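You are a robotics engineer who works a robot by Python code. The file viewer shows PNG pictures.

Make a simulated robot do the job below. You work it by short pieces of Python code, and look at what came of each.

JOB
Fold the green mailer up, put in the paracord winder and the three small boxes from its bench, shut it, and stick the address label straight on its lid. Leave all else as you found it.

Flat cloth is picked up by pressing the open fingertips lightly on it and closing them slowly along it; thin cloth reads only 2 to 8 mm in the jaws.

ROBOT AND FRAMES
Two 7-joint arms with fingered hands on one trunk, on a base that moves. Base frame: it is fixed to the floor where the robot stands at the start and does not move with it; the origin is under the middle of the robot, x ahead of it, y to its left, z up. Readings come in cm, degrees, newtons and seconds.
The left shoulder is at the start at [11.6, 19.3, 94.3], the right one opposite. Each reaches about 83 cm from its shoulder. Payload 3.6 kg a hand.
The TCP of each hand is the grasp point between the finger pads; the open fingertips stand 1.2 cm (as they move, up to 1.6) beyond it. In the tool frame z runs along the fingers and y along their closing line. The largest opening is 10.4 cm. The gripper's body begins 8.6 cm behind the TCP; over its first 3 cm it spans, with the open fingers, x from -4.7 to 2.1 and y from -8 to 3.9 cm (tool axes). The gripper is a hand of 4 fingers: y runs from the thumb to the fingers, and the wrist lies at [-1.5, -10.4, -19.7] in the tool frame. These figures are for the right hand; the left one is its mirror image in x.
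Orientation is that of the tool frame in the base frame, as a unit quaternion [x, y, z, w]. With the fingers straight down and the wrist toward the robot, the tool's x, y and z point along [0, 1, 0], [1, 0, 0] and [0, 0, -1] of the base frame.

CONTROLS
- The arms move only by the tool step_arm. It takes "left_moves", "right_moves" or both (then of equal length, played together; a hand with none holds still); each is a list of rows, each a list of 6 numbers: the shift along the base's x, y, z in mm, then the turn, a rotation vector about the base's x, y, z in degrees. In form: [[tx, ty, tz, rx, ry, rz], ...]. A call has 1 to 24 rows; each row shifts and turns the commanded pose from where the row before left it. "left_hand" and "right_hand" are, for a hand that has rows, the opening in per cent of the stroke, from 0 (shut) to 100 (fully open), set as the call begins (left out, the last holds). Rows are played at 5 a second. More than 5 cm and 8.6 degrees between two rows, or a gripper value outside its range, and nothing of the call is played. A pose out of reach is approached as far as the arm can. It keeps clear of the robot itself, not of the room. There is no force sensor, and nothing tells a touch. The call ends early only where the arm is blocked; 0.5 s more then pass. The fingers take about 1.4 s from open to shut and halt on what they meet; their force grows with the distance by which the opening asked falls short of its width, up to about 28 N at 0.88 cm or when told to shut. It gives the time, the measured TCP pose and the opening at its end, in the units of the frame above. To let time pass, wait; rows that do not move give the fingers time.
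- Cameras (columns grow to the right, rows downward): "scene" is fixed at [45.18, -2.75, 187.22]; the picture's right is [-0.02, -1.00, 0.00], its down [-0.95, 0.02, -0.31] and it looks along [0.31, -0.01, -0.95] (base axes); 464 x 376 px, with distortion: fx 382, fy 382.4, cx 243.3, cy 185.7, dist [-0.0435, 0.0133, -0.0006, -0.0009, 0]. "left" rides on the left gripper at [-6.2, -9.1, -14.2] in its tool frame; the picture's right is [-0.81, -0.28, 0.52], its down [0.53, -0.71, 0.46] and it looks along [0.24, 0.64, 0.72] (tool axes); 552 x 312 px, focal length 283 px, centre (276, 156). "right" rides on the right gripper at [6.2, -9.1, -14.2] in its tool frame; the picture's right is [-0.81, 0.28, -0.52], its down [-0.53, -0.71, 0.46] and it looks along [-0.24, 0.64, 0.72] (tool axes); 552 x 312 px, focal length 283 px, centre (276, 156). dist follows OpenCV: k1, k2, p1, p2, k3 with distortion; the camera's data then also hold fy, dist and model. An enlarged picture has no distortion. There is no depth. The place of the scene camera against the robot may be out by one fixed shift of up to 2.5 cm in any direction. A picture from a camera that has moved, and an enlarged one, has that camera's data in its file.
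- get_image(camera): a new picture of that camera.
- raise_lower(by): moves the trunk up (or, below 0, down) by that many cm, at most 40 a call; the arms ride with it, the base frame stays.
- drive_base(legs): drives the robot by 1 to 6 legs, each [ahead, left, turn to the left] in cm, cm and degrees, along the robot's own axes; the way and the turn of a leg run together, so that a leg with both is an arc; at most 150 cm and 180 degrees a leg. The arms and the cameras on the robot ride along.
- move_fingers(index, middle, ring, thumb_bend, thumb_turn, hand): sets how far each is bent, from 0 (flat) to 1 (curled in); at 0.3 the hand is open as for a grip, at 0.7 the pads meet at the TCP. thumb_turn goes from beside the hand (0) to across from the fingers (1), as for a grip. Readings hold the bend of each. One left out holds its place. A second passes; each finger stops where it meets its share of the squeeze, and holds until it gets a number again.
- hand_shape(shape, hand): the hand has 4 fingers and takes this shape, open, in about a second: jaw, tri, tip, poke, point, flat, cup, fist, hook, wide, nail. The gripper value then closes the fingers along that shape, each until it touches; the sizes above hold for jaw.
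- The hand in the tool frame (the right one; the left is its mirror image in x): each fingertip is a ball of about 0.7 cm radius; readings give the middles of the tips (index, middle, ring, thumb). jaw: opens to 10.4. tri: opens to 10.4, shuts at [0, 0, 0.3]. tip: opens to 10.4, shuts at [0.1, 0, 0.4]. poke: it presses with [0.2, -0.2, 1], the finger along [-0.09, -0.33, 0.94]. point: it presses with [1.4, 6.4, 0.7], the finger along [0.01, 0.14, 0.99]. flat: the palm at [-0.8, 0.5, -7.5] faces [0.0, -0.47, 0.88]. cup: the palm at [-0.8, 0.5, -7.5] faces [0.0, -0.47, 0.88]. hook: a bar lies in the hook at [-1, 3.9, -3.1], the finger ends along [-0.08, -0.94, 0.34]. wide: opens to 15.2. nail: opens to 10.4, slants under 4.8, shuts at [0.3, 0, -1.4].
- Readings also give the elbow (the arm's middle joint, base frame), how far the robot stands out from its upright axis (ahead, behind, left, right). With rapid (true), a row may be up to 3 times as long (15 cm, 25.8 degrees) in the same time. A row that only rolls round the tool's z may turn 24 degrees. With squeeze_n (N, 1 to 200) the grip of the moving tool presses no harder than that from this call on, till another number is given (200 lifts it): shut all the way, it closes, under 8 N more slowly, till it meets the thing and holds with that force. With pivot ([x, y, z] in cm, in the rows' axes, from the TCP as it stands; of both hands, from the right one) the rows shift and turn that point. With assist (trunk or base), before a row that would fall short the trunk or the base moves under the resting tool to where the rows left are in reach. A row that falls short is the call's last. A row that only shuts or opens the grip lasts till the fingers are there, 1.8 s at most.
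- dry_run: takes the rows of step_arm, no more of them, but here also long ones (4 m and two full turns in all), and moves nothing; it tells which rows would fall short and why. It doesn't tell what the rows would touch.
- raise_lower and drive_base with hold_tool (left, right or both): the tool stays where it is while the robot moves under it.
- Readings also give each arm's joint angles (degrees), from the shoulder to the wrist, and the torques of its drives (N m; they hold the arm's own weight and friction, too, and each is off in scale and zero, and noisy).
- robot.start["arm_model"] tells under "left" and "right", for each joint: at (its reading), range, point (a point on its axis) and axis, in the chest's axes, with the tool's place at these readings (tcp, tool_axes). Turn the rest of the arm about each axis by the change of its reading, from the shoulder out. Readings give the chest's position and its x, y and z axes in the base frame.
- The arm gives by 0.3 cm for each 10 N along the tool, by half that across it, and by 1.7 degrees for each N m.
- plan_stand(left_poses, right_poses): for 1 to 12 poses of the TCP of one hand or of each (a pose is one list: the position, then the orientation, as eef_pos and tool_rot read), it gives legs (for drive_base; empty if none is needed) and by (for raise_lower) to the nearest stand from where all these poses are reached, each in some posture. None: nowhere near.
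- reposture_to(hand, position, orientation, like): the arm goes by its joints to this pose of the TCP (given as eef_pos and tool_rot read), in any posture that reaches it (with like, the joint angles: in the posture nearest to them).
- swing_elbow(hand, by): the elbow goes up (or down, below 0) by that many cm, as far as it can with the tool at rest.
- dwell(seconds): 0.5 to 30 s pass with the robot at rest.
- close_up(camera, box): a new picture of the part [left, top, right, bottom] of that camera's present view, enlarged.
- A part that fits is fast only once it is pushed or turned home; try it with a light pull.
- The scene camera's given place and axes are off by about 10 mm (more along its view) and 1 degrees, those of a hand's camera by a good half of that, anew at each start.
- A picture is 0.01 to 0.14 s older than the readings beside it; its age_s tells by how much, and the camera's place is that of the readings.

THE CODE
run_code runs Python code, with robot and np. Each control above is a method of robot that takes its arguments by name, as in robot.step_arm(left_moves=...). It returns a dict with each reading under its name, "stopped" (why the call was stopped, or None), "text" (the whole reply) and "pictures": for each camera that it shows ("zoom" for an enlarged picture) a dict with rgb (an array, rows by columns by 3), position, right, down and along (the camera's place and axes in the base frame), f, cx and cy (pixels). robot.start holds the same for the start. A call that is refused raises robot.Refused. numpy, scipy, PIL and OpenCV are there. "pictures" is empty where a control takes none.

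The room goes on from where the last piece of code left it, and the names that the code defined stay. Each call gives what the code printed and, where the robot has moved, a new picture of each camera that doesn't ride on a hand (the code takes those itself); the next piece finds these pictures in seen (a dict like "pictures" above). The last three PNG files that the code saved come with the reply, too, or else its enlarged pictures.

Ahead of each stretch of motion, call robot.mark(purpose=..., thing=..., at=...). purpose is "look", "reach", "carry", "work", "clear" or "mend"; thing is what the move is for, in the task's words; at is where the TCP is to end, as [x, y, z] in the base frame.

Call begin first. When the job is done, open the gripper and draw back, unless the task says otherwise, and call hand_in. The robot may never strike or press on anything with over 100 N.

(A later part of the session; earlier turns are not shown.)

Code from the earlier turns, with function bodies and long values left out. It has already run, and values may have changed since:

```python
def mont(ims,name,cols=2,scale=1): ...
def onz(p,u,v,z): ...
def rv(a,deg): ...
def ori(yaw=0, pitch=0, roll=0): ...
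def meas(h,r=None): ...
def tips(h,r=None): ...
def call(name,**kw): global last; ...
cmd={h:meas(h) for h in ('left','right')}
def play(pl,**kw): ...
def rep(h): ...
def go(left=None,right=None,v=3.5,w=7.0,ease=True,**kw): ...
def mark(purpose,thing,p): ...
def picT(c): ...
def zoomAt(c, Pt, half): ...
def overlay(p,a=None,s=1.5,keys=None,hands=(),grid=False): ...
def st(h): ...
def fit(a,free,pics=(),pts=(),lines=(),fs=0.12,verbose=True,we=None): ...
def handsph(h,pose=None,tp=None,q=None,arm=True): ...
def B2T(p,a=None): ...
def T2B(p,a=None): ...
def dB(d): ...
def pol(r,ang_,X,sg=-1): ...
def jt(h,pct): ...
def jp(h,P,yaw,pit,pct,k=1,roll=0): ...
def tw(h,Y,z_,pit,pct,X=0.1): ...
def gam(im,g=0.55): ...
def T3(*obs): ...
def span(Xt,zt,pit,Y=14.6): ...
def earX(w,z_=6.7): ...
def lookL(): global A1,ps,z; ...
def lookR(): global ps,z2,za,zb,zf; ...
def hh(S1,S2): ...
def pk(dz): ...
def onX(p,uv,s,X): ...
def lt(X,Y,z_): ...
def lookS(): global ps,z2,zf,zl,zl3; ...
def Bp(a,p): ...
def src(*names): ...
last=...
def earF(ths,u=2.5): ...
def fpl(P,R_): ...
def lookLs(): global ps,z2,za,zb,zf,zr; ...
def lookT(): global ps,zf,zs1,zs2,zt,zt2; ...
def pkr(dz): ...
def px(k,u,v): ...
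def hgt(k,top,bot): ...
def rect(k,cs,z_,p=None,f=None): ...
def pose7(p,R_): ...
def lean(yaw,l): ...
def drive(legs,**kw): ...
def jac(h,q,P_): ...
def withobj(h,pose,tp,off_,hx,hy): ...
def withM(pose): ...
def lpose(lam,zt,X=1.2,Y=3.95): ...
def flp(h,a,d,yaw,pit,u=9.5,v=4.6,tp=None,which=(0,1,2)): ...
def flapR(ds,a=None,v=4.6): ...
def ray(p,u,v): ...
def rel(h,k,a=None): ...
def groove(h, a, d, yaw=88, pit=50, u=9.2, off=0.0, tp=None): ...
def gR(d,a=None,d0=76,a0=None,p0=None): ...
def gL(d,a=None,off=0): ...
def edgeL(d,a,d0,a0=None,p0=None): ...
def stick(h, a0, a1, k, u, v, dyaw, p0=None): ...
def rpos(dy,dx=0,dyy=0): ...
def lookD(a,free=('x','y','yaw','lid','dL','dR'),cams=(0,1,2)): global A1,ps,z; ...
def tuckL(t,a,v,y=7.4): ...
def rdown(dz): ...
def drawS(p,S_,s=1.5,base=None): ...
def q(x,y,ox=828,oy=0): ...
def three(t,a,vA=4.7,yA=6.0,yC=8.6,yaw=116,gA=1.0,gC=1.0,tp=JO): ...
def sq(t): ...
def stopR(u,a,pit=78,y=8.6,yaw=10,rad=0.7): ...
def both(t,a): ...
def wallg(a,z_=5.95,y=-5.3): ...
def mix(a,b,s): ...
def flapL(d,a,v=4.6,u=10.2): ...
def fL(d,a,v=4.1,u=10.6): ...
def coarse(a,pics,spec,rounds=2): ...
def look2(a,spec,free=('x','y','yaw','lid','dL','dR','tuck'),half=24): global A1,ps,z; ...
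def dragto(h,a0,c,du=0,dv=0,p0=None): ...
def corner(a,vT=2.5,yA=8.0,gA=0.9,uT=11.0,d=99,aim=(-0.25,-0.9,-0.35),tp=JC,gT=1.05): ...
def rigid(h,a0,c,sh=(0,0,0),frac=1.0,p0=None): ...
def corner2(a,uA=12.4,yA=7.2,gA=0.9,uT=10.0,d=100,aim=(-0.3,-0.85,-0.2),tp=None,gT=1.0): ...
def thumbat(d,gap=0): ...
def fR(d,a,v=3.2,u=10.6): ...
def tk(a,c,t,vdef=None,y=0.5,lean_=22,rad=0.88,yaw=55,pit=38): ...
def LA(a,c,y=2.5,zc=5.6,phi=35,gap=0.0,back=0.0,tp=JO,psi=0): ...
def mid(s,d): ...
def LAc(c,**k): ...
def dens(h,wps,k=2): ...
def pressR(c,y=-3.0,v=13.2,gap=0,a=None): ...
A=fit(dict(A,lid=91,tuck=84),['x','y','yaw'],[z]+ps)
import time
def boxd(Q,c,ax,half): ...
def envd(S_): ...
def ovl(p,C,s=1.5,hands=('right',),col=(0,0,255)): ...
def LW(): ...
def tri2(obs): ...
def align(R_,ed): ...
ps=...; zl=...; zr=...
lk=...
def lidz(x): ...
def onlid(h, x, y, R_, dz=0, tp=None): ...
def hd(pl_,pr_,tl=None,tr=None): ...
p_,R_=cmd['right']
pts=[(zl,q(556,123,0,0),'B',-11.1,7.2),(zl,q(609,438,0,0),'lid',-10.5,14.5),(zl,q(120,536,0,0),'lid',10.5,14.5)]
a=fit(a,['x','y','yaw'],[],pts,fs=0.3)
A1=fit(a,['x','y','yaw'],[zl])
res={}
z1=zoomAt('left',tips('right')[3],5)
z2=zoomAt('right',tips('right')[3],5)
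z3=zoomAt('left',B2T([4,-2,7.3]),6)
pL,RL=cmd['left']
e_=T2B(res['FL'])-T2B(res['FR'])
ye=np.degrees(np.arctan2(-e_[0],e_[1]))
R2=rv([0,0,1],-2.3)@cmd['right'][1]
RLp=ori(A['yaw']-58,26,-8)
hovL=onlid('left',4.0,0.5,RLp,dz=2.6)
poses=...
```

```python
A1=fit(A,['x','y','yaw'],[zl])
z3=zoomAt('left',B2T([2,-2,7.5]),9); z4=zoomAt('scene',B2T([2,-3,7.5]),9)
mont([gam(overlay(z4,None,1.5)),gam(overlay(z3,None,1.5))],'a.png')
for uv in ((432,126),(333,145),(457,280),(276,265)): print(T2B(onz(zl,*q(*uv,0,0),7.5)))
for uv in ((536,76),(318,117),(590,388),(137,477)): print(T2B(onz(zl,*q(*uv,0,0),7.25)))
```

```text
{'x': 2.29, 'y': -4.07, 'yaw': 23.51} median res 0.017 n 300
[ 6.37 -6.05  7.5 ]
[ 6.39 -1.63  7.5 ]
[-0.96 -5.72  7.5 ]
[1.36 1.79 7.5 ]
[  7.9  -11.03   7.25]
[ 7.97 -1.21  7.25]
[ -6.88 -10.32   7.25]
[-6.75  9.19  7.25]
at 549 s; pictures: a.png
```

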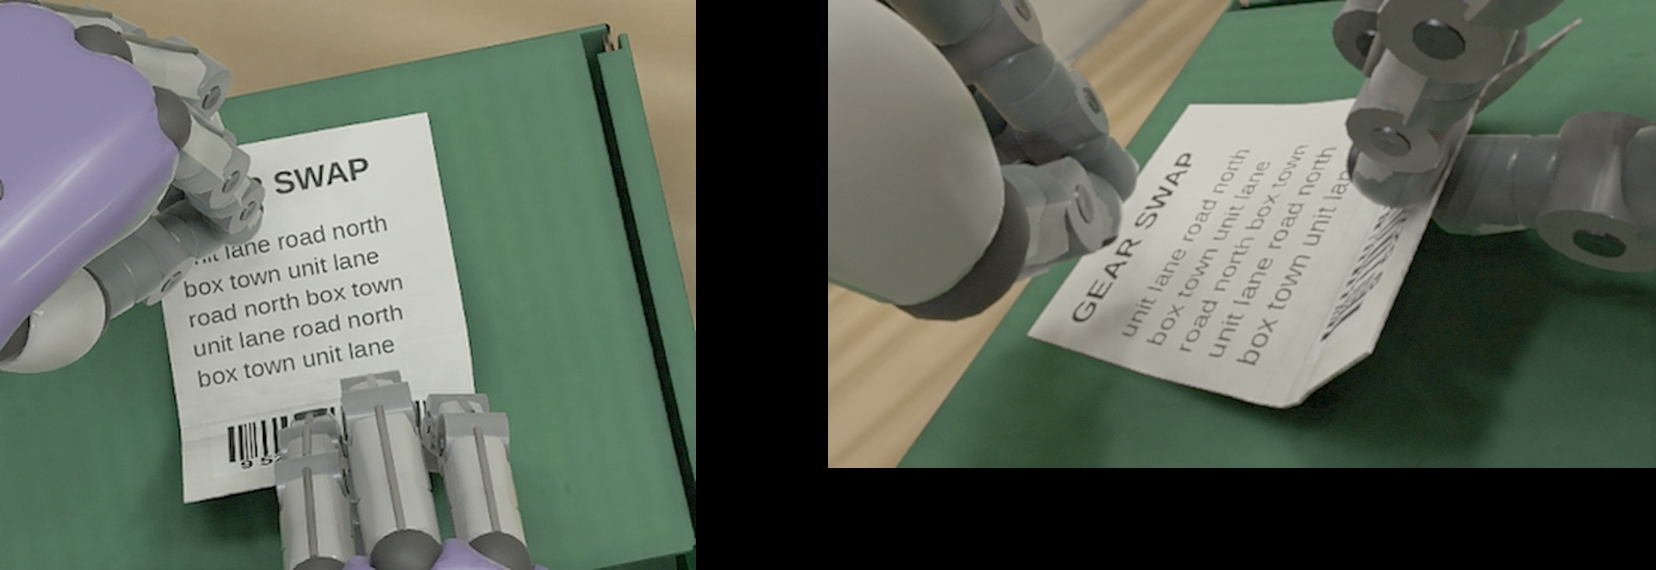

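```python
A.update(x=A1['x'],y=A1['y'],yaw=A1['yaw'])
pP,_=onlid('left',3.6,-1.7,RLp)
wl=[(pP+[0,0,0.9],RLp,1.2),(pP-[0,0,0.05],RLp,0.4)]
print(hd(wl[-1][:2],meas('right')))
mark('work','address label',wl[-1][0])
r=go(left=wl); st('left')
p_,R_=cmd['right']
mark('clear','address label',p_+[0,0,0.3])
r=play({'right':[(p_+[0,0,0.3],R_)]+[(p_+[0,0,0.3],R_)]*3},right_hand=12); st('right'); lk()
```

```text
(np.float64(2.3), 'thumb', 'f0')
left t 550.5 at [ 5.53 -4.9   8.28] err [-0.02  0.03  0.08] rot err [-0.4 -0.3 -0.2] w 0.01 q [75.3, 25.9, -63.3, 106.3, 11.8, -53.6, 50.6]
left bend [0.7, 0.71, 0.71, 0.74, 1.0] tips [[-0.38, 0.49, 0.37], [1.0, 0.18, 0.31], [2.82, 0.31, 0.11], [0.1, -0.06, 0.04]] tq [7.14, -0.29, 4.8, 2.82, 0.25, -0.2, -0.02] 
 tipsT [[5.89, -5.52, 8.19], [6.25, -4.16, 8.02], [7.13, -2.56, 8.14], [5.54, -4.8, 8.21]]
right t 551.8 at [-0.05 -7.12 10.2 ] err [0.09 0.22 0.1 ] rot err [-0.2  0.3  0.2] w 1.12 q [24.0, 27.2, -24.8, 118.9, 124.0, 11.5, -102.0]
right bend [0.7, 0.69, 0.71, 0.63, 1.0] tips [[0.52, 0.81, 0.28], [-1.01, 0.89, 0.33], [-2.81, 0.57, 0.08], [-0.03, -1.4, 0.18]] tq [4.31, 2.59, 3.66, 6.84, -0.01, -0.67, 0.09] 
 tipsT [[0.33, -6.41, 10.79], [1.01, -7.79, 10.8], [1.36, -9.58, 10.6], [-0.52, -7.32, 8.88]]
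at 552 s; pictures: scene, a.png
```

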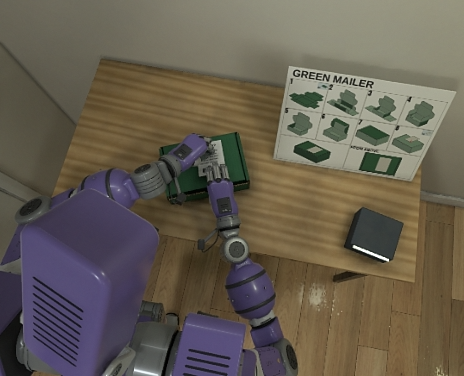

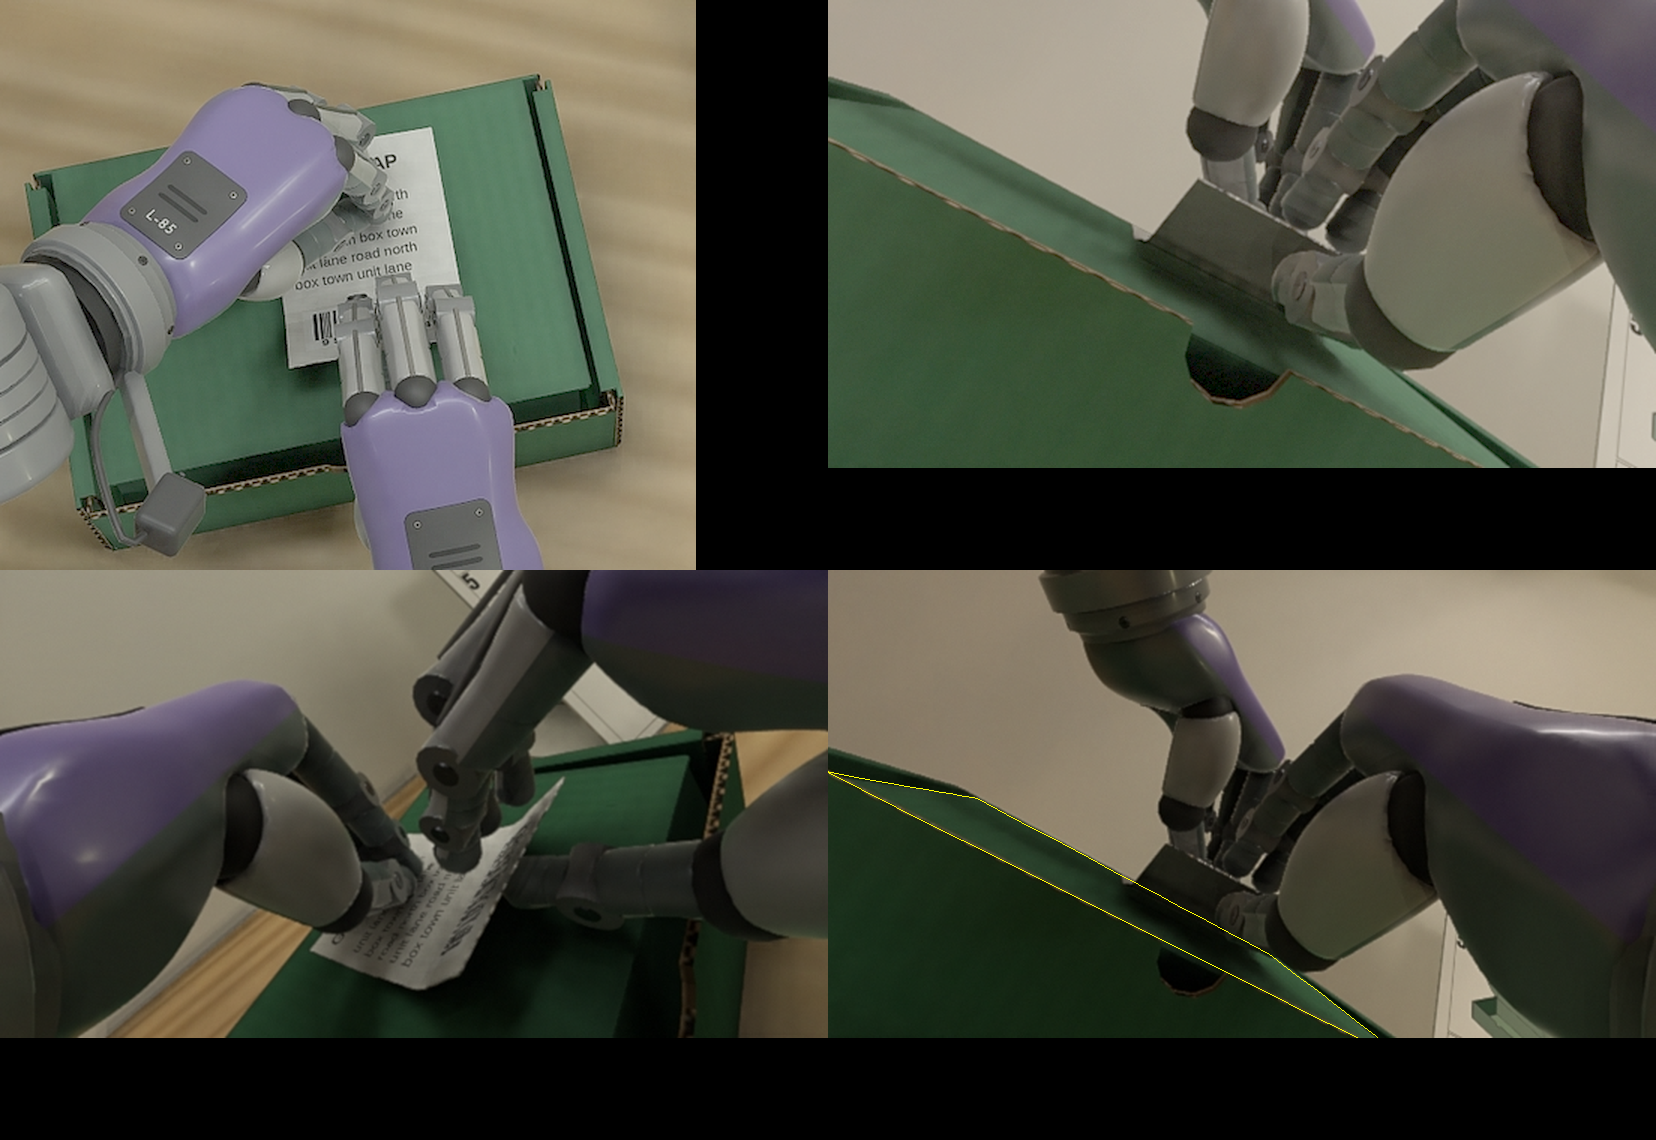

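```python
p_,R_=cmd['right']
poses=[(p_+dB([-d,0,0]),R_) for d in (0.3,0.7,1.1,1.4)]
mark('clear','address label',poses[-1][0])
r=play({'right':poses}); st('right'); st('left'); lk()
```

```text
right t 553.1 at [-1.25 -7.73 10.14] err [0.18 0.16 0.04] rot err [-0.1  0.3  0.3] w 1.04 q [21.4, 27.7, -23.3, 120.8, 123.0, 10.9, -101.3]
right bend [0.7, 0.69, 0.71, 0.64, 1.0] tips [[0.52, 0.81, 0.28], [-1.01, 0.89, 0.33], [-2.81, 0.57, 0.08], [0.13, -1.28, 0.19]] tq [3.34, 4.08, 4.09, 7.6, -0.05, -0.46, 0.09] 
 tipsT [[-0.86, -7.02, 10.73], [-0.19, -8.4, 10.74], [0.17, -10.2, 10.54], [-1.71, -7.76, 8.93]]
left bend [0.7, 0.72, 0.71, 0.74, 1.0] tips [[-0.38, 0.49, 0.37], [1.0, 0.18, 0.31], [2.82, 0.31, 0.11], [0.1, -0.06, 0.04]] tq [8.02, 2.02, 6.33, 1.56, -0.09, -0.48, -0.12] 
 tipsT [[5.8, -5.69, 8.33], [6.17, -4.34, 8.16], [7.04, -2.73, 8.28], [5.46, -4.97, 8.35]]
at 553 s; pictures: scene, a.png
```

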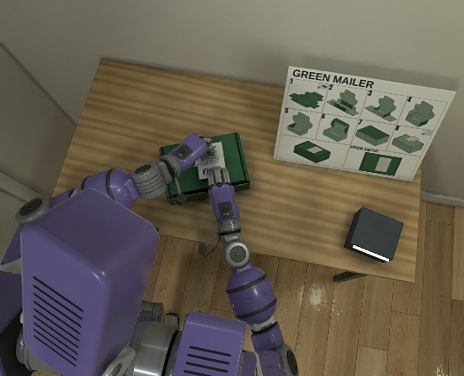

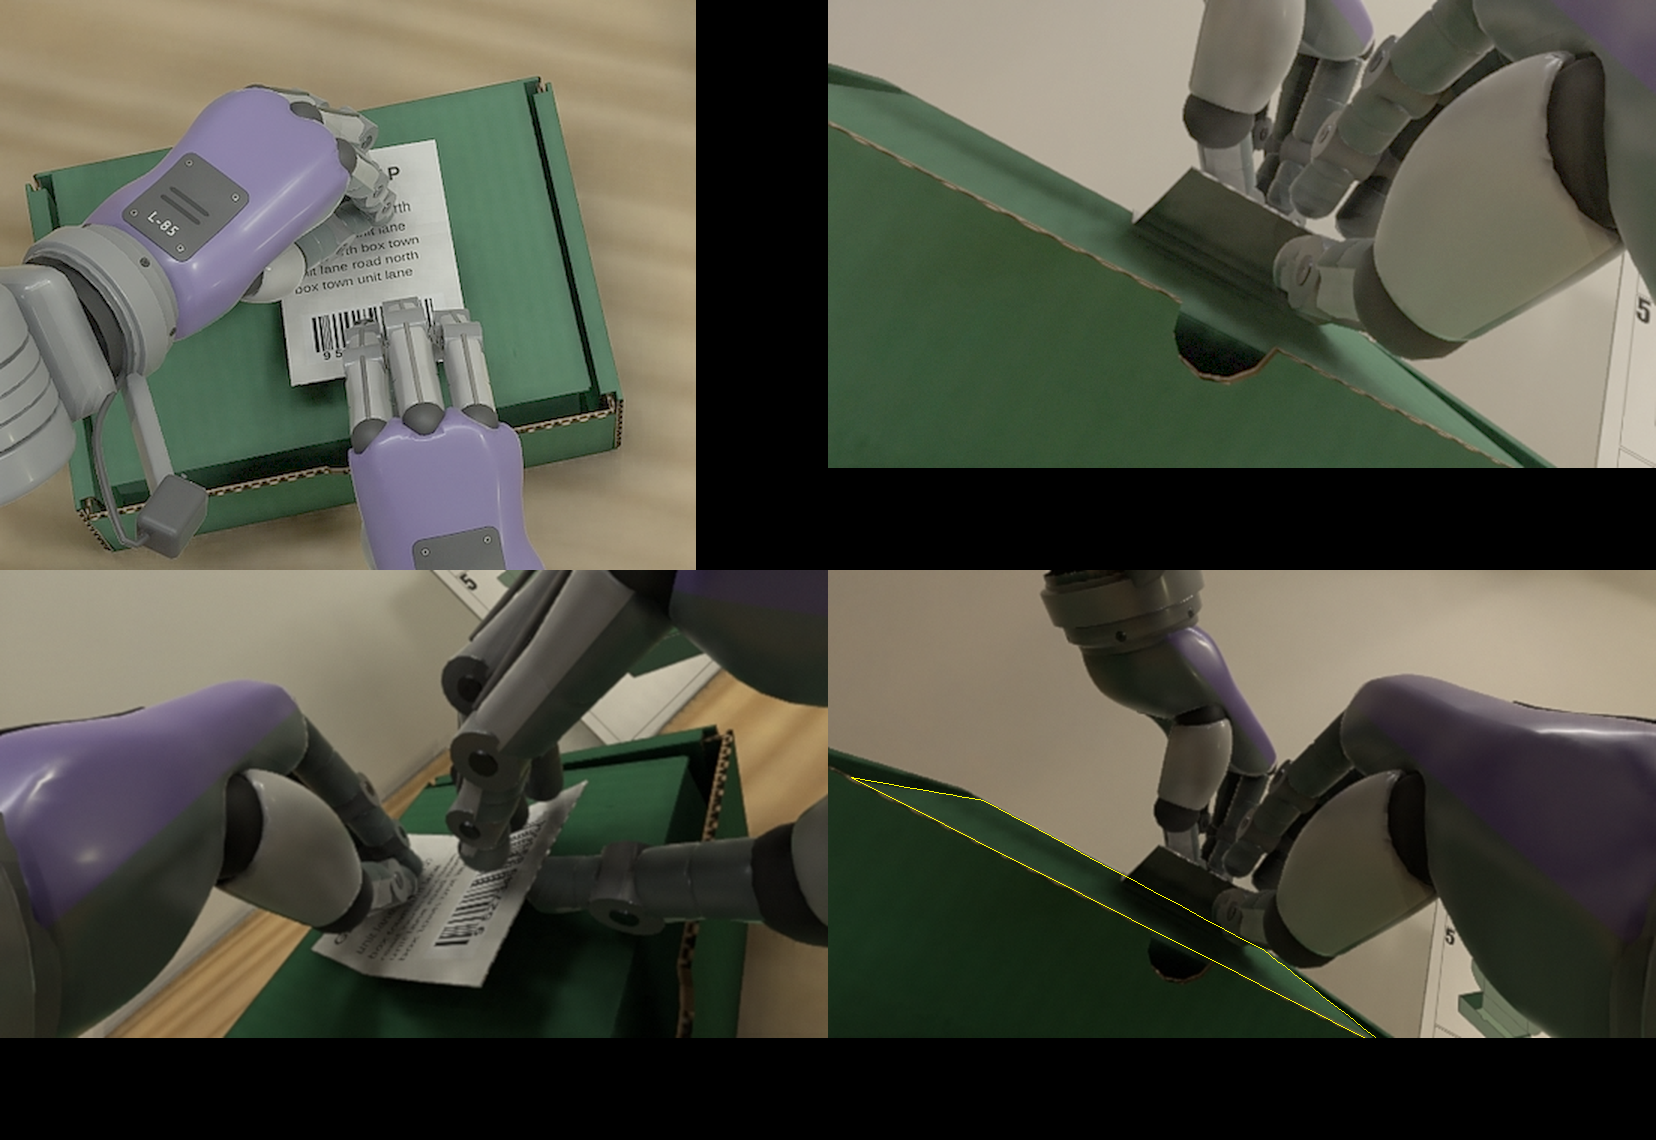

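```python
th=tips('right')[3]
z1=zoomAt('left',th+dB([0.3,0,0.6]),3.2); z2=zoomAt('right',th+dB([0.3,0,0.6]),3.2); z3=zoomAt('left',B2T([3,-0.5,7.5]),5); z4=zoomAt('scene',B2T([0,-3,7.5]),9)
def g2(im,g=0.6): return (255*(im/255.)**g).astype('uint8')
mont([g2(overlay(z1,None,1.5)),g2(overlay(z2,None,1.5),0.5),g2(overlay(z3,None,1.5)),overlay(z4,None,1.5)],'a.png')
print([k for k in last.keys()])
print(last['text'])
```

```text
['stopped', 'text', 't', 'left_eef_pos', 'left_tool_rot', 'left_width', 'left_shape', 'left_bend', 'left_fingertips', 'left_joint angles', 'left_joint torques', 'left_elbow', 'right_eef_pos', 'right_tool_rot', 'right_width', 'right_shape', 'right_bend', 'right_fingertips', 'right_joint angles', 'right_joint torques', 'right_elbow', "right joints allow a turn about the tool's z of", 'trunk travel left (down, up)', 'robot x, y, heading', 'stands out', 'chest position', 'chest axes', 'pictures']
t: 553.1
left_eef_pos: [87.42, 5.97, 88.62]
left_tool_rot: [0.88, 0.417, 0.067, 0.218]
left_width: 0.01
left_shape: jaw
left_bend: [0.7, 0.72, 0.71, 0.74, 1.0]
left_fingertips: [[-0.38, 0.49, 0.37], [1.0, 0.18, 0.31], [2.82, 0.31, 0.11], [0.1, -0.06, 0.04]]
left_joint angles: [75.2, 25.9, -63.4, 106.3, 11.7, -53.7, 50.7]
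left_joint torques: [8.02, 2.02, 6.33, 1.56, -0.09, -0.48, -0.12]
left_elbow: [67.36, 46.86, 97.01]
right_eef_pos: [80.31, 4.82, 90.34]
right_tool_rot: [0.554, 0.656, 0.401, 0.32]
right_width: 1.04
right_shape: jaw
right_bend: [0.7, 0.69, 0.71, 0.64, 1.0]
right_fingertips: [[0.52, 0.81, 0.28], [-1.01, 0.89, 0.33], [-2.81, 0.57, 0.08], [0.13, -1.28, 0.19]]
right_joint angles: [21.4, 27.7, -23.3, 120.8, 123.0, 10.9, -101.3]
right_joint torques: [3.34, 4.08, 4.09, 7.6, -0.05, -0.46, 0.09]
right_elbow: [31.6, -10.08, 87.46]
right joints allow a turn about the tool's z of: [50.0, -300.0]
trunk travel left (down, up): [-39.2, 14.4]
robot x, y, heading: [32.18, 23.45, -12.3]
stands out: [61.4, 26.0, 37.5, 39.9]
chest position: [37.75, 22.17, 116.83]
chest axes: [[0.8559, -0.186, -0.4826], [0.2124, 0.9772, -0.0001], [0.4716, -0.1024, 0.8759]]
at 553 s; pictures: a.png
```

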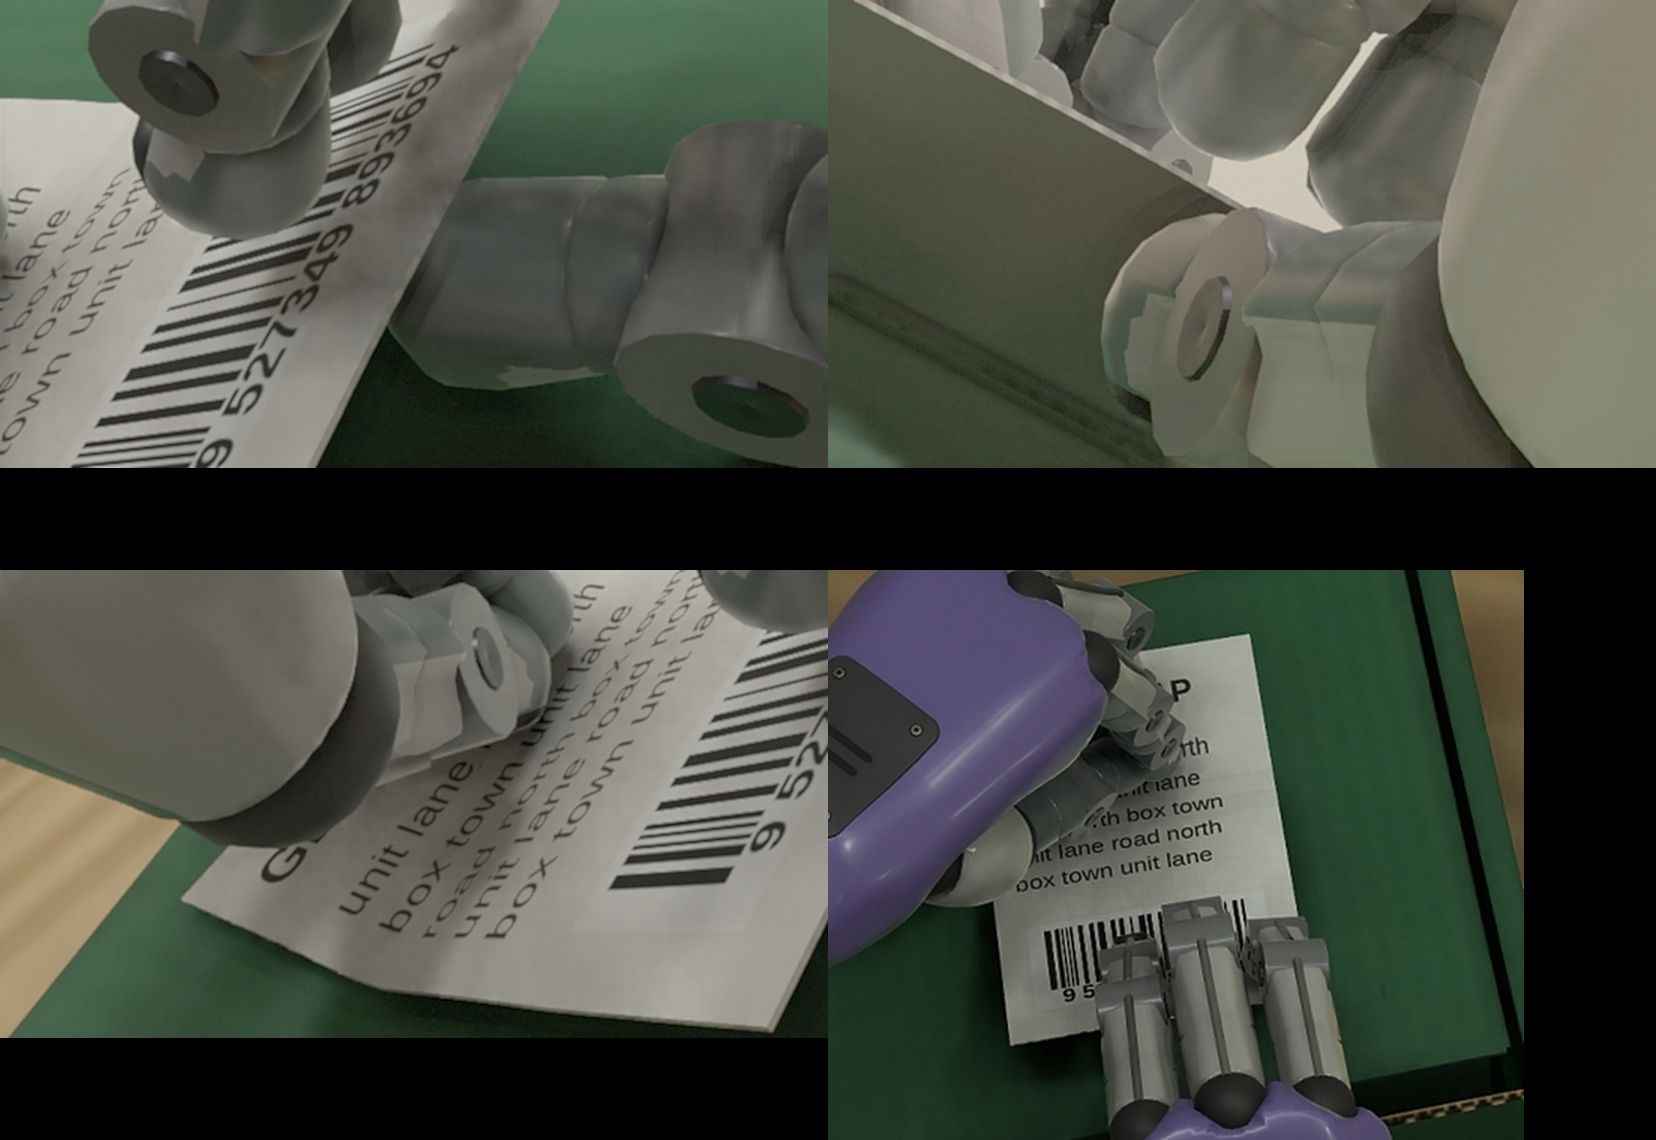

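```python
p_,R_=cmd['right']; yv=R_[:,1]
tgt=p_+yv*1.55+dB([0.45,0,0])
print(hd(meas('left'),(tgt,R_),None,jt('right',40)),envd(handsph('right',(tgt,R_),jt('right',40),arm=False))[:1])
poses=[(p_+(tgt-p_)*s,R_) for s in (0.4,0.8,1,1,1,1)]
mark('clear','address label',tgt)
r=play({'right':poses},right_hand=40); st('right'); st('left'); lk()
```

```text
(np.float64(1.8), 'thumb', 'f0') [(0.6, 'box', 'thumb')]
right t 554.5 at [-0.3  -7.44 11.45] err [ 0.03  0.03 -0.02] rot err [-0.2  0.2  0.2] w 4.2 q [25.5, 30.1, -26.2, 121.5, 129.6, 14.8, -105.2]
right bend [0.54, 0.55, 0.54, 0.53, 1.0] tips [[0.62, 2.77, 0.48], [-1.09, 2.78, 0.33], [-2.77, 2.78, 0.09], [-0.01, -2.84, 0.24]] tq [4.12, 2.98, 4.52, 6.5, -0.13, -0.57, 0.08] 
 tipsT [[1.08, -6.24, 13.67], [1.63, -7.87, 13.72], [2.09, -9.5, 13.79], [-1.36, -7.84, 8.84]]
left bend [0.7, 0.72, 0.71, 0.74, 1.0] tips [[-0.38, 0.49, 0.37], [1.0, 0.18, 0.31], [2.82, 0.31, 0.11], [0.1, -0.06, 0.04]] tq [7.94, 1.83, 6.3, 2.35, -0.07, -0.41, -0.09] 
 tipsT [[5.79, -5.69, 8.33], [6.16, -4.33, 8.16], [7.03, -2.72, 8.28], [5.45, -4.96, 8.35]]
at 555 s; pictures: scene, a.png
```

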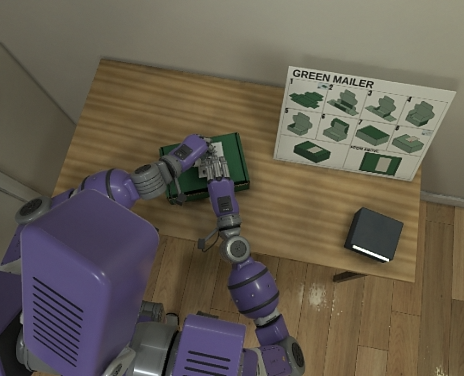

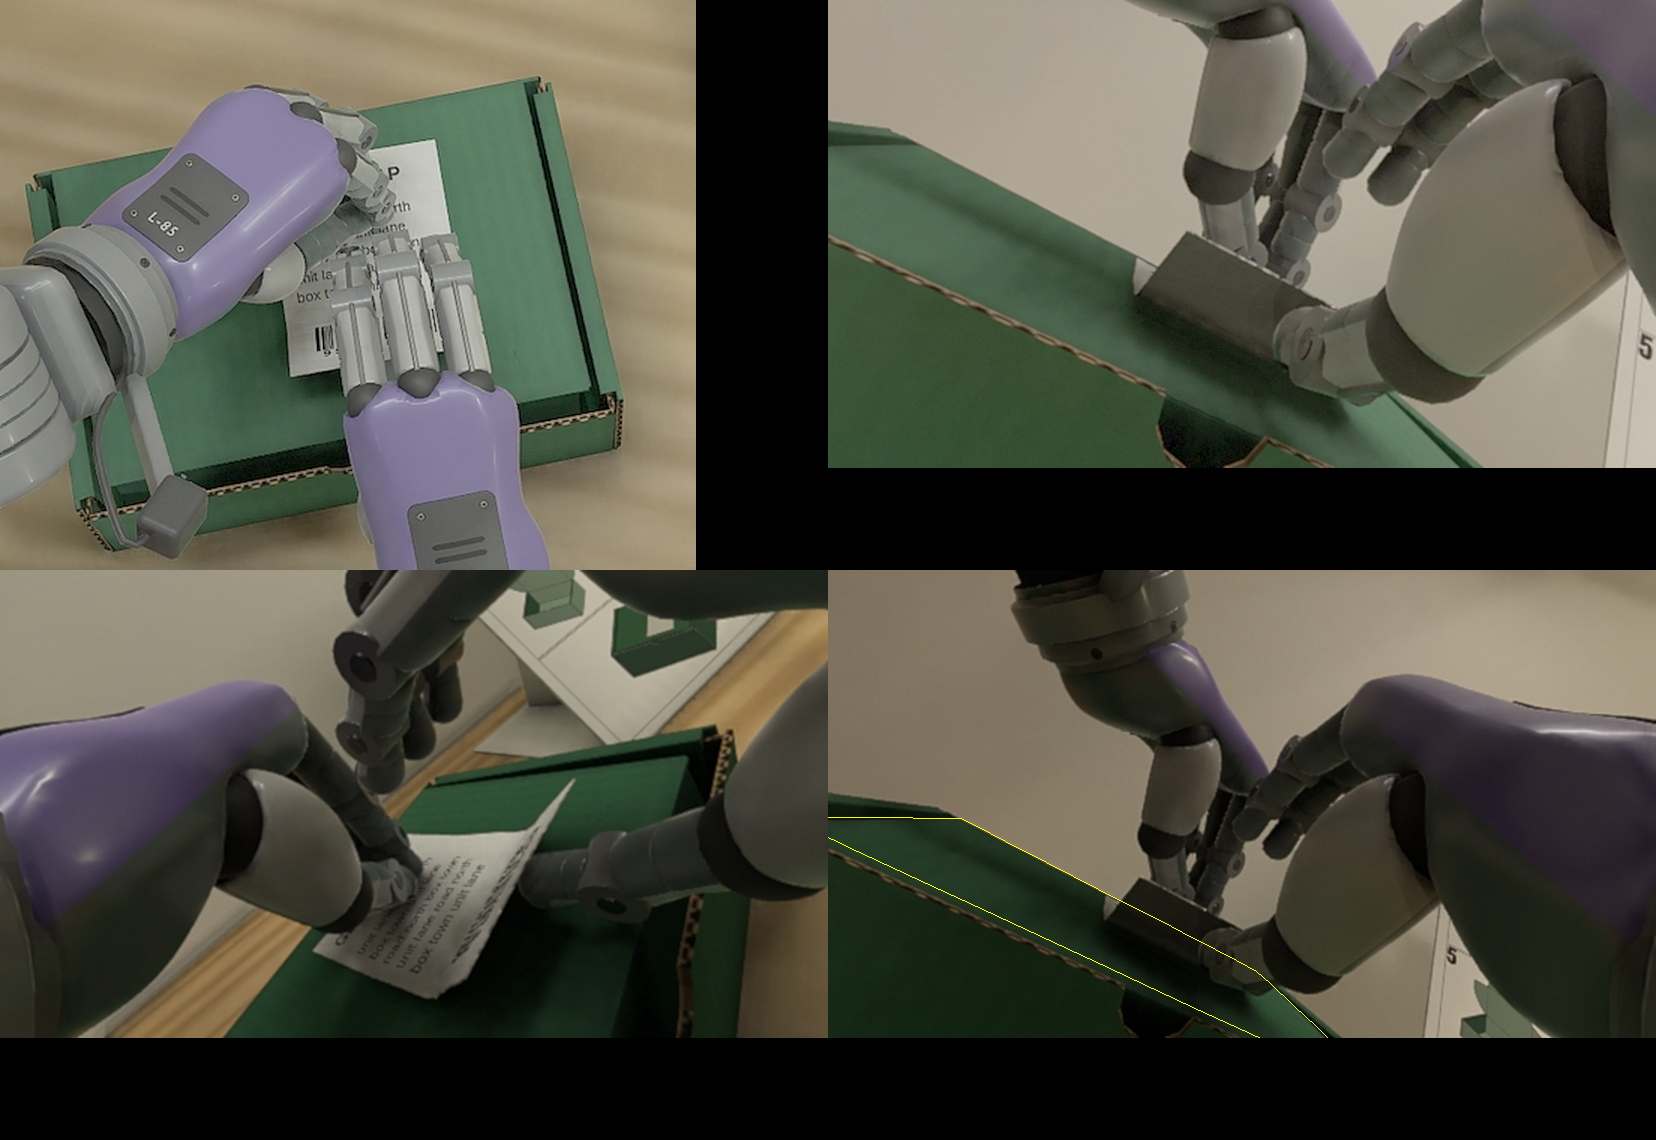

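```python
for nm,l_,s_,lr,th_ in (('slack12',(464,976),(289,368),(564,776),[-0.52,-7.32,8.88]),('taut',(482,987),(291,385),(586,780),[-1.71,-7.76,8.93]),('open40',(468,980),(291,376),(574,779),[-1.36,-7.84,8.84])):
    X,e=tri2([(ps[0],q(*l_,0,570)),(zl,q(*s_,0,0))]); o,d=ray(ps[0],*q(*lr,0,570)); d=d/np.linalg.norm(d)
    b_=(o-X)@d; t_=-b_+np.sqrt(b_*b_-((o-X)@(o-X)-7.64**2)); Xr=o+d*t_
    print(nm,'NL',T2B(X),round(e,2),'NR',T2B(Xr),'thumb',T2B(np.array(th_)),'mid-edge rel thumb',T2B((X+Xr)/2)-T2B(np.array(th_)))
th=tips('right')[3]
z1=zoomAt('left',th+dB([0.3,0,0.6]),3.2); z2=zoomAt('right',th+dB([0.3,0,0.6]),3.2); z3=zoomAt('left',B2T([1,0.5,7.5]),6); z4=zoomAt('right',B2T([0,1,7.5]),4)
mont([g2(overlay(z1,None,1.5,hands=['right'])),g2(overlay(z2,None,1.5),0.5),g2(overlay(z3,None,1.5)),g2(overlay(z4,None,1.5),0.5)],'a.png')
```

```text
slack12 NL [-4.24  1.87  9.57] 0.16 NR [-4.62 -5.75  9.95] thumb [-3.88 -1.86  8.88] mid-edge rel thumb [-0.55 -0.08  0.88]
taut NL [-4.95  1.97  9.57] 0.09 NR [-5.33 -5.66  9.73] thumb [-5.14 -1.79  8.93] mid-edge rel thumb [ 0.   -0.06  0.72]
open40 NL [-4.56  1.91  9.63] 0.07 NR [-4.93 -5.72  9.8 ] thumb [-4.85 -2.    8.84] mid-edge rel thumb [0.11 0.1  0.87]
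at 555 s; pictures: a.png
```

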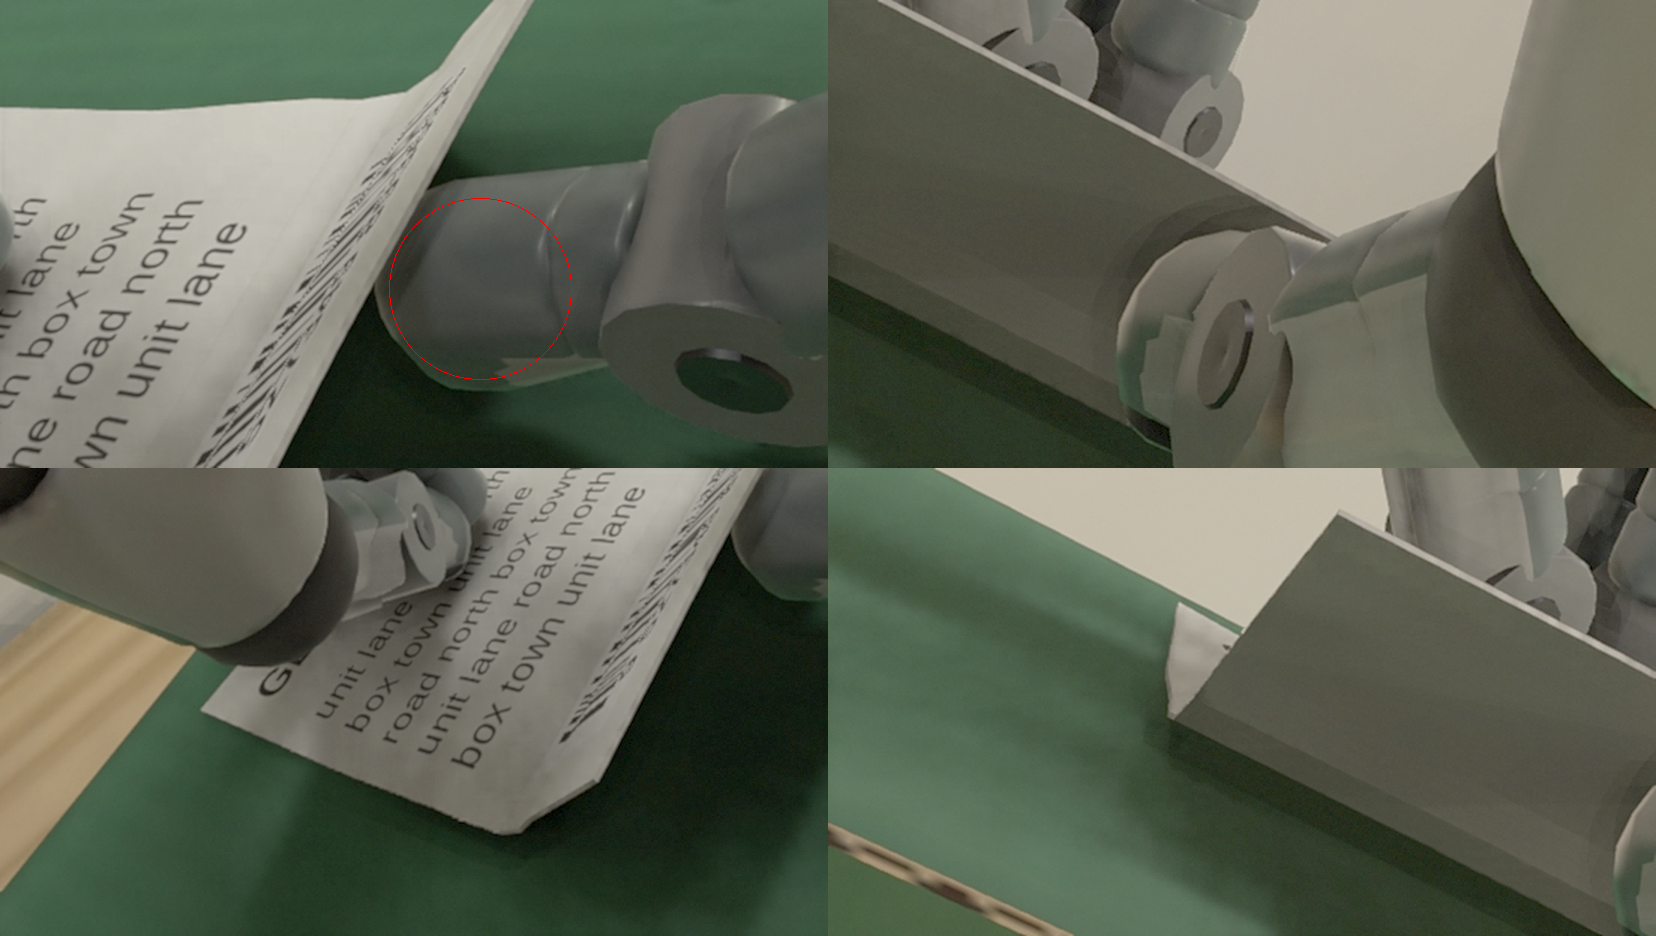

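```python
p_,R_=cmd['right']
tgt=p_+dB([-0.3,-0.3,-0.1])
mark('mend','address label',tgt)
r=play({'right':[(p_+(tgt-p_)*s,R_) for s in (0.5,1)]}); print(T2B(tips('right')[3]),[T2B(x).round(2).tolist() for x in tips('left')])
def lk2():
    global ps,zl,z3
    ps=[picT(c) for c in ('left','right')]
    zl=zoomAt('scene',B2T([0.5,-4,7.5]),10); z3=zoomAt('left',B2T([0,-1,8]),8)
    mont([gam(overlay(zl,None,2)),g2(overlay(z3,None,2))],'a.png')
lk2()
```

```text
right t 555.3 at [-0.23 -7.82 11.46] err [0.25 0.05 0.09] rot err [-0.1  0.3  0.3] w 4.16 q [24.6, 30.2, -25.2, 121.5, 129.1, 13.9, -104.6]
[-4.95 -2.36  8.85] [[2.56, -2.88, 8.33], [3.44, -1.78, 8.16], [4.88, -0.65, 8.28], [2.54, -2.08, 8.35]]
at 555 s; pictures: scene
```

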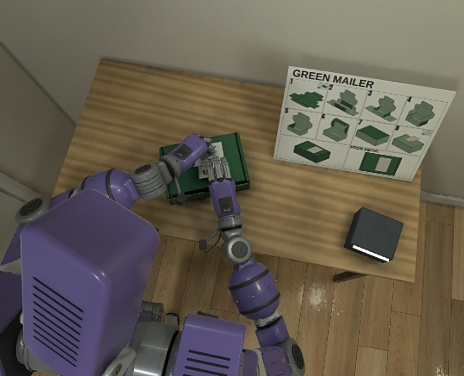

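```python
ps=[picT(c) for c in ('left','right')]
zl=zoomAt('scene',B2T([0.5,-4,7.5]),10); z3=zoomAt('left',B2T([0,-1,8]),8)
mont([gam(overlay(zl,None,2)),g2(overlay(z3,None,2))],'b.png')
```

```text
at 555 s; pictures: none, as the robot has not moved
```

```python
import os
print(os.getcwd(),[(f,os.path.getsize(f),round(time.time()-os.path.getmtime(f))) for f in os.listdir('.') if f.endswith('.png')][:20])
mont([gam(overlay(zl,None,1.5)),g2(overlay(z3,None,1.5))],'a.png')
```

```text
/workdir/runs/start0 [('a.png', 1164280, 20), ('c.png', 762876, 12030), ('s.png', 639605, 4381), ('b.png', 1162903, 10)]
at 555 s; pictures: a.png
```

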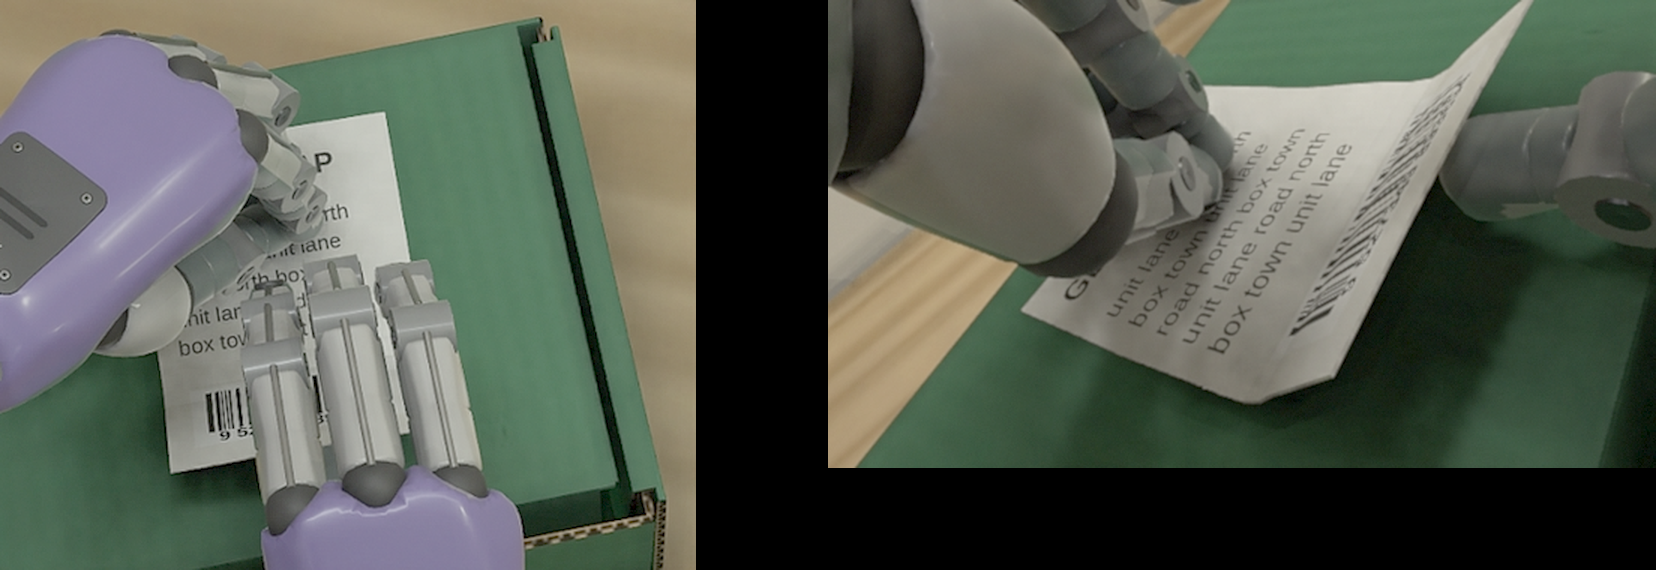

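```python
A1=fit(A,['x','y','yaw'],[zl])
X,e=tri2([(z3,q(1334,377)),(zl,q(170,473,0,0))]); print('NL',T2B(X),e)
for nm,uv in (('FR',(385,112)),('Fm',(288,127)),('Rm',(409,258))): print(nm,T2B(onz(zl,*q(*uv,0,0),7.5)))
for nm,uv in (('BR',(540,17)),('Bm',(276,69)),('lidFR',(619,486)),('lidFm',(525,505))): print(nm,T2B(onz(zl,*q(*uv,0,0),7.25)))
for nm,uv in (('FL',(1021,312)),('kinkL',(1257,403)),('kinkR',(1432,78))): print(nm,[T2B(onz(z3,*q(*uv),zz)).round(2).tolist() for zz in (7.3,7.6,7.9)])
```

```text
{'x': 2.25, 'y': -4.1, 'yaw': 23.36} median res 0.013 n 300
NL [-4.76  1.96  9.56] 0.06363172126537914
FR [ 5.71 -6.05  7.5 ]
Fm [ 5.84 -3.18  7.5 ]
Rm [ 1.03 -5.84  7.5 ]
BR [  7.85 -11.16   7.25]
Bm [ 7.86 -3.18  7.25]
lidFR [ -6.99 -10.33   7.25]
lidFm [-6.98 -7.6   7.25]
FL [[6.15, 1.47, 7.3], [5.64, 1.59, 7.6], [5.12, 1.71, 7.9]]
kinkL [[-1.74, 1.68, 7.3], [-2.03, 1.79, 7.6], [-2.32, 1.91, 7.9]]
kinkR [[-1.73, -6.08, 7.3], [-2.02, -5.74, 7.6], [-2.31, -5.4, 7.9]]
at 555 s; pictures: none, as the robot has not moved
```

```python
A.update(x=A1['x'],y=A1['y'],yaw=A1['yaw'])
pL,RL=cmd['left']; p_,R_=cmd['right']
tgt=p_+dB([-1.0,-0.15,0])
mark('clear','address label',tgt)
r=play({'left':[(pL-[0,0,d],RL) for d in (0.15,0.3,0.3,0.3,0.3,0.3,0.3)],'right':[(p_+(tgt-p_)*s,R_) for s in (0,0,0,0.25,0.5,0.75,1)]})
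st('left');st('right');print(T2B(tips('right')[3]))
def lk2():
    global ps,zl,z3
    ps=[picT(c) for c in ('left','right')]
    zl=zoomAt('scene',B2T([0.5,-4,7.5]),10); z3=zoomAt('left',B2T([0,-1,8]),8)
    mont([gam(overlay(zl,None,1.5)),g2(overlay(z3,None,1.5))],'a.png')
lk2()
```

```text
left t 557.1 at [ 5.47 -5.08  8.4 ] err [-0.09 -0.15  0.5 ] rot err [-0.4 -0.5 -0.3] w 0.01 q [75.1, 25.8, -63.3, 106.2, 11.5, -53.4, 50.6]
right t 557.1 at [-1.24 -8.32 11.6 ] err [0.1  0.08 0.23] rot err [-0.1  0.3  0. ] w 4.16 q [22.5, 30.8, -23.9, 123.1, 128.4, 13.5, -103.9]
left bend [0.7, 0.72, 0.71, 0.74, 1.0] tips [[-0.38, 0.49, 0.37], [1.0, 0.18, 0.31], [2.82, 0.31, 0.11], [0.1, -0.06, 0.04]] tq [6.77, 2.53, 4.52, 1.47, 0.21, -0.94, -0.07] 
 tipsT [[5.82, -5.7, 8.31], [6.19, -4.34, 8.14], [7.07, -2.74, 8.26], [5.48, -4.98, 8.33]]
right bend [0.54, 0.55, 0.54, 0.54, 1.0] tips [[0.62, 2.77, 0.48], [-1.09, 2.78, 0.33], [-2.77, 2.78, 0.09], [-0.01, -2.84, 0.24]] tq [3.81, 4.18, 4.57, 6.66, -0.07, -0.57, 0.08] 
 tipsT [[0.14, -7.12, 13.83], [0.69, -8.75, 13.87], [1.14, -10.38, 13.94], [-2.31, -8.71, 8.99]]
[-6.01 -2.42  8.99]
at 557 s; pictures: scene, a.png
```

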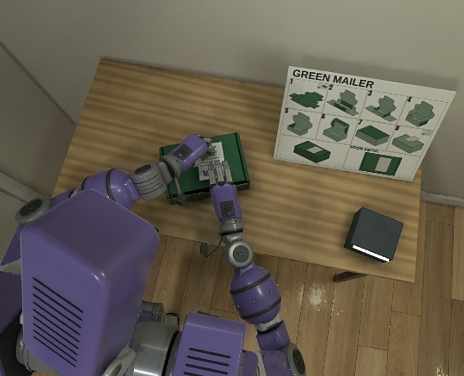

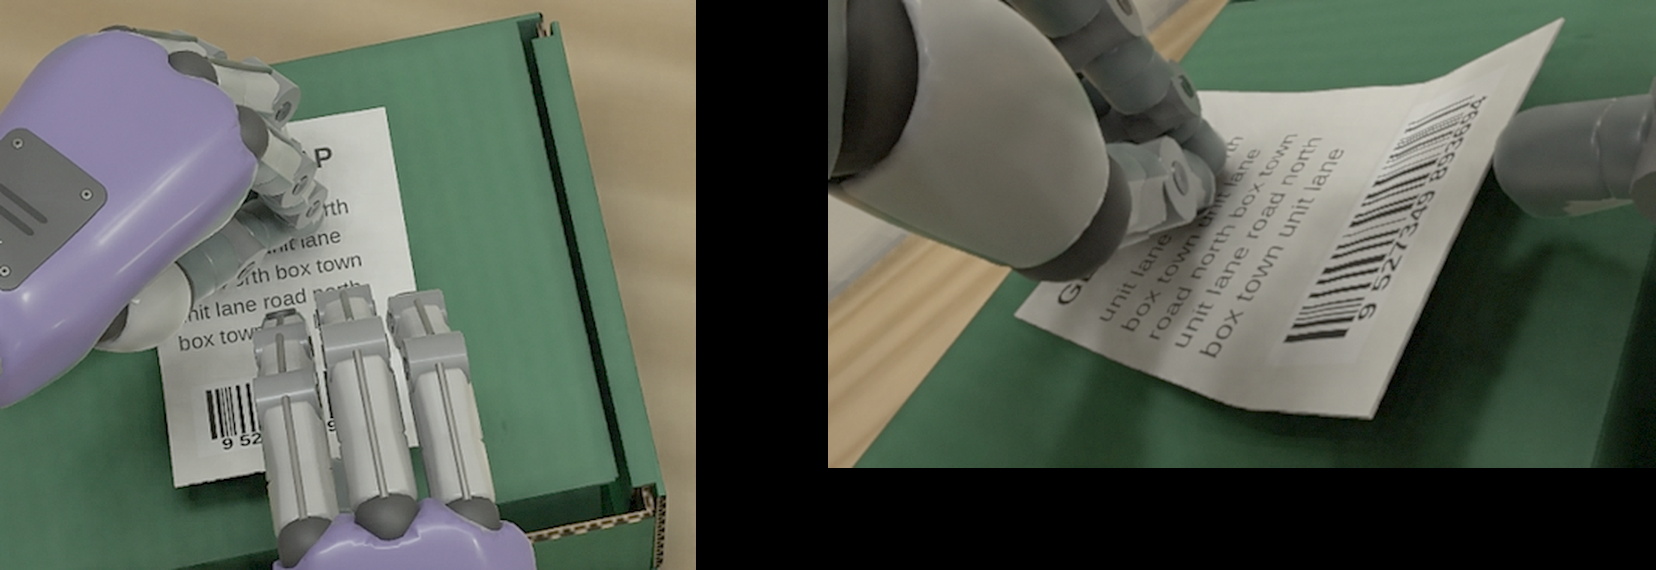

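```python
p_,R_=cmd['right']
tgt=p_+dB([-1.3,-0.1,0.1])
print(envd(handsph('right',(tgt,R_),arm=False))[:1])
mark('clear','address label',tgt)
r=play({'right':[(p_+(tgt-p_)*s,R_) for s in (0.25,0.5,0.75,1)]})
st('left');st('right');print(T2B(tips('right')[3])); lk2()
```

```text
[(0.6, 'box', 'thumb')]
right t 558.3 at [-2.38 -8.77 11.72] err [0.12 0.23 0.25] rot err [-0.1  0.3  0. ] w 4.16 q [19.7, 31.6, -22.4, 125.2, 127.4, 13.1, -103.2]
left bend [0.7, 0.72, 0.71, 0.74, 1.0] tips [[-0.38, 0.49, 0.37], [1.0, 0.18, 0.31], [2.82, 0.31, 0.11], [0.1, -0.06, 0.04]] tq [6.77, 2.33, 4.69, 0.97, 0.21, -0.91, -0.12] 
 tipsT [[5.82, -5.7, 8.31], [6.19, -4.34, 8.14], [7.07, -2.74, 8.26], [5.48, -4.98, 8.33]]
right bend [0.54, 0.55, 0.54, 0.54, 1.0] tips [[0.62, 2.77, 0.48], [-1.09, 2.78, 0.33], [-2.77, 2.78, 0.09], [-0.01, -2.84, 0.24]] tq [3.74, 4.44, 3.97, 6.58, -0.02, -0.35, 0.05] 
 tipsT [[-1.0, -7.58, 13.95], [-0.45, -9.2, 13.99], [0.0, -10.84, 14.06], [-3.44, -9.16, 9.11]]
[-7.23 -2.39  9.11]
at 558 s; pictures: scene, a.png
```

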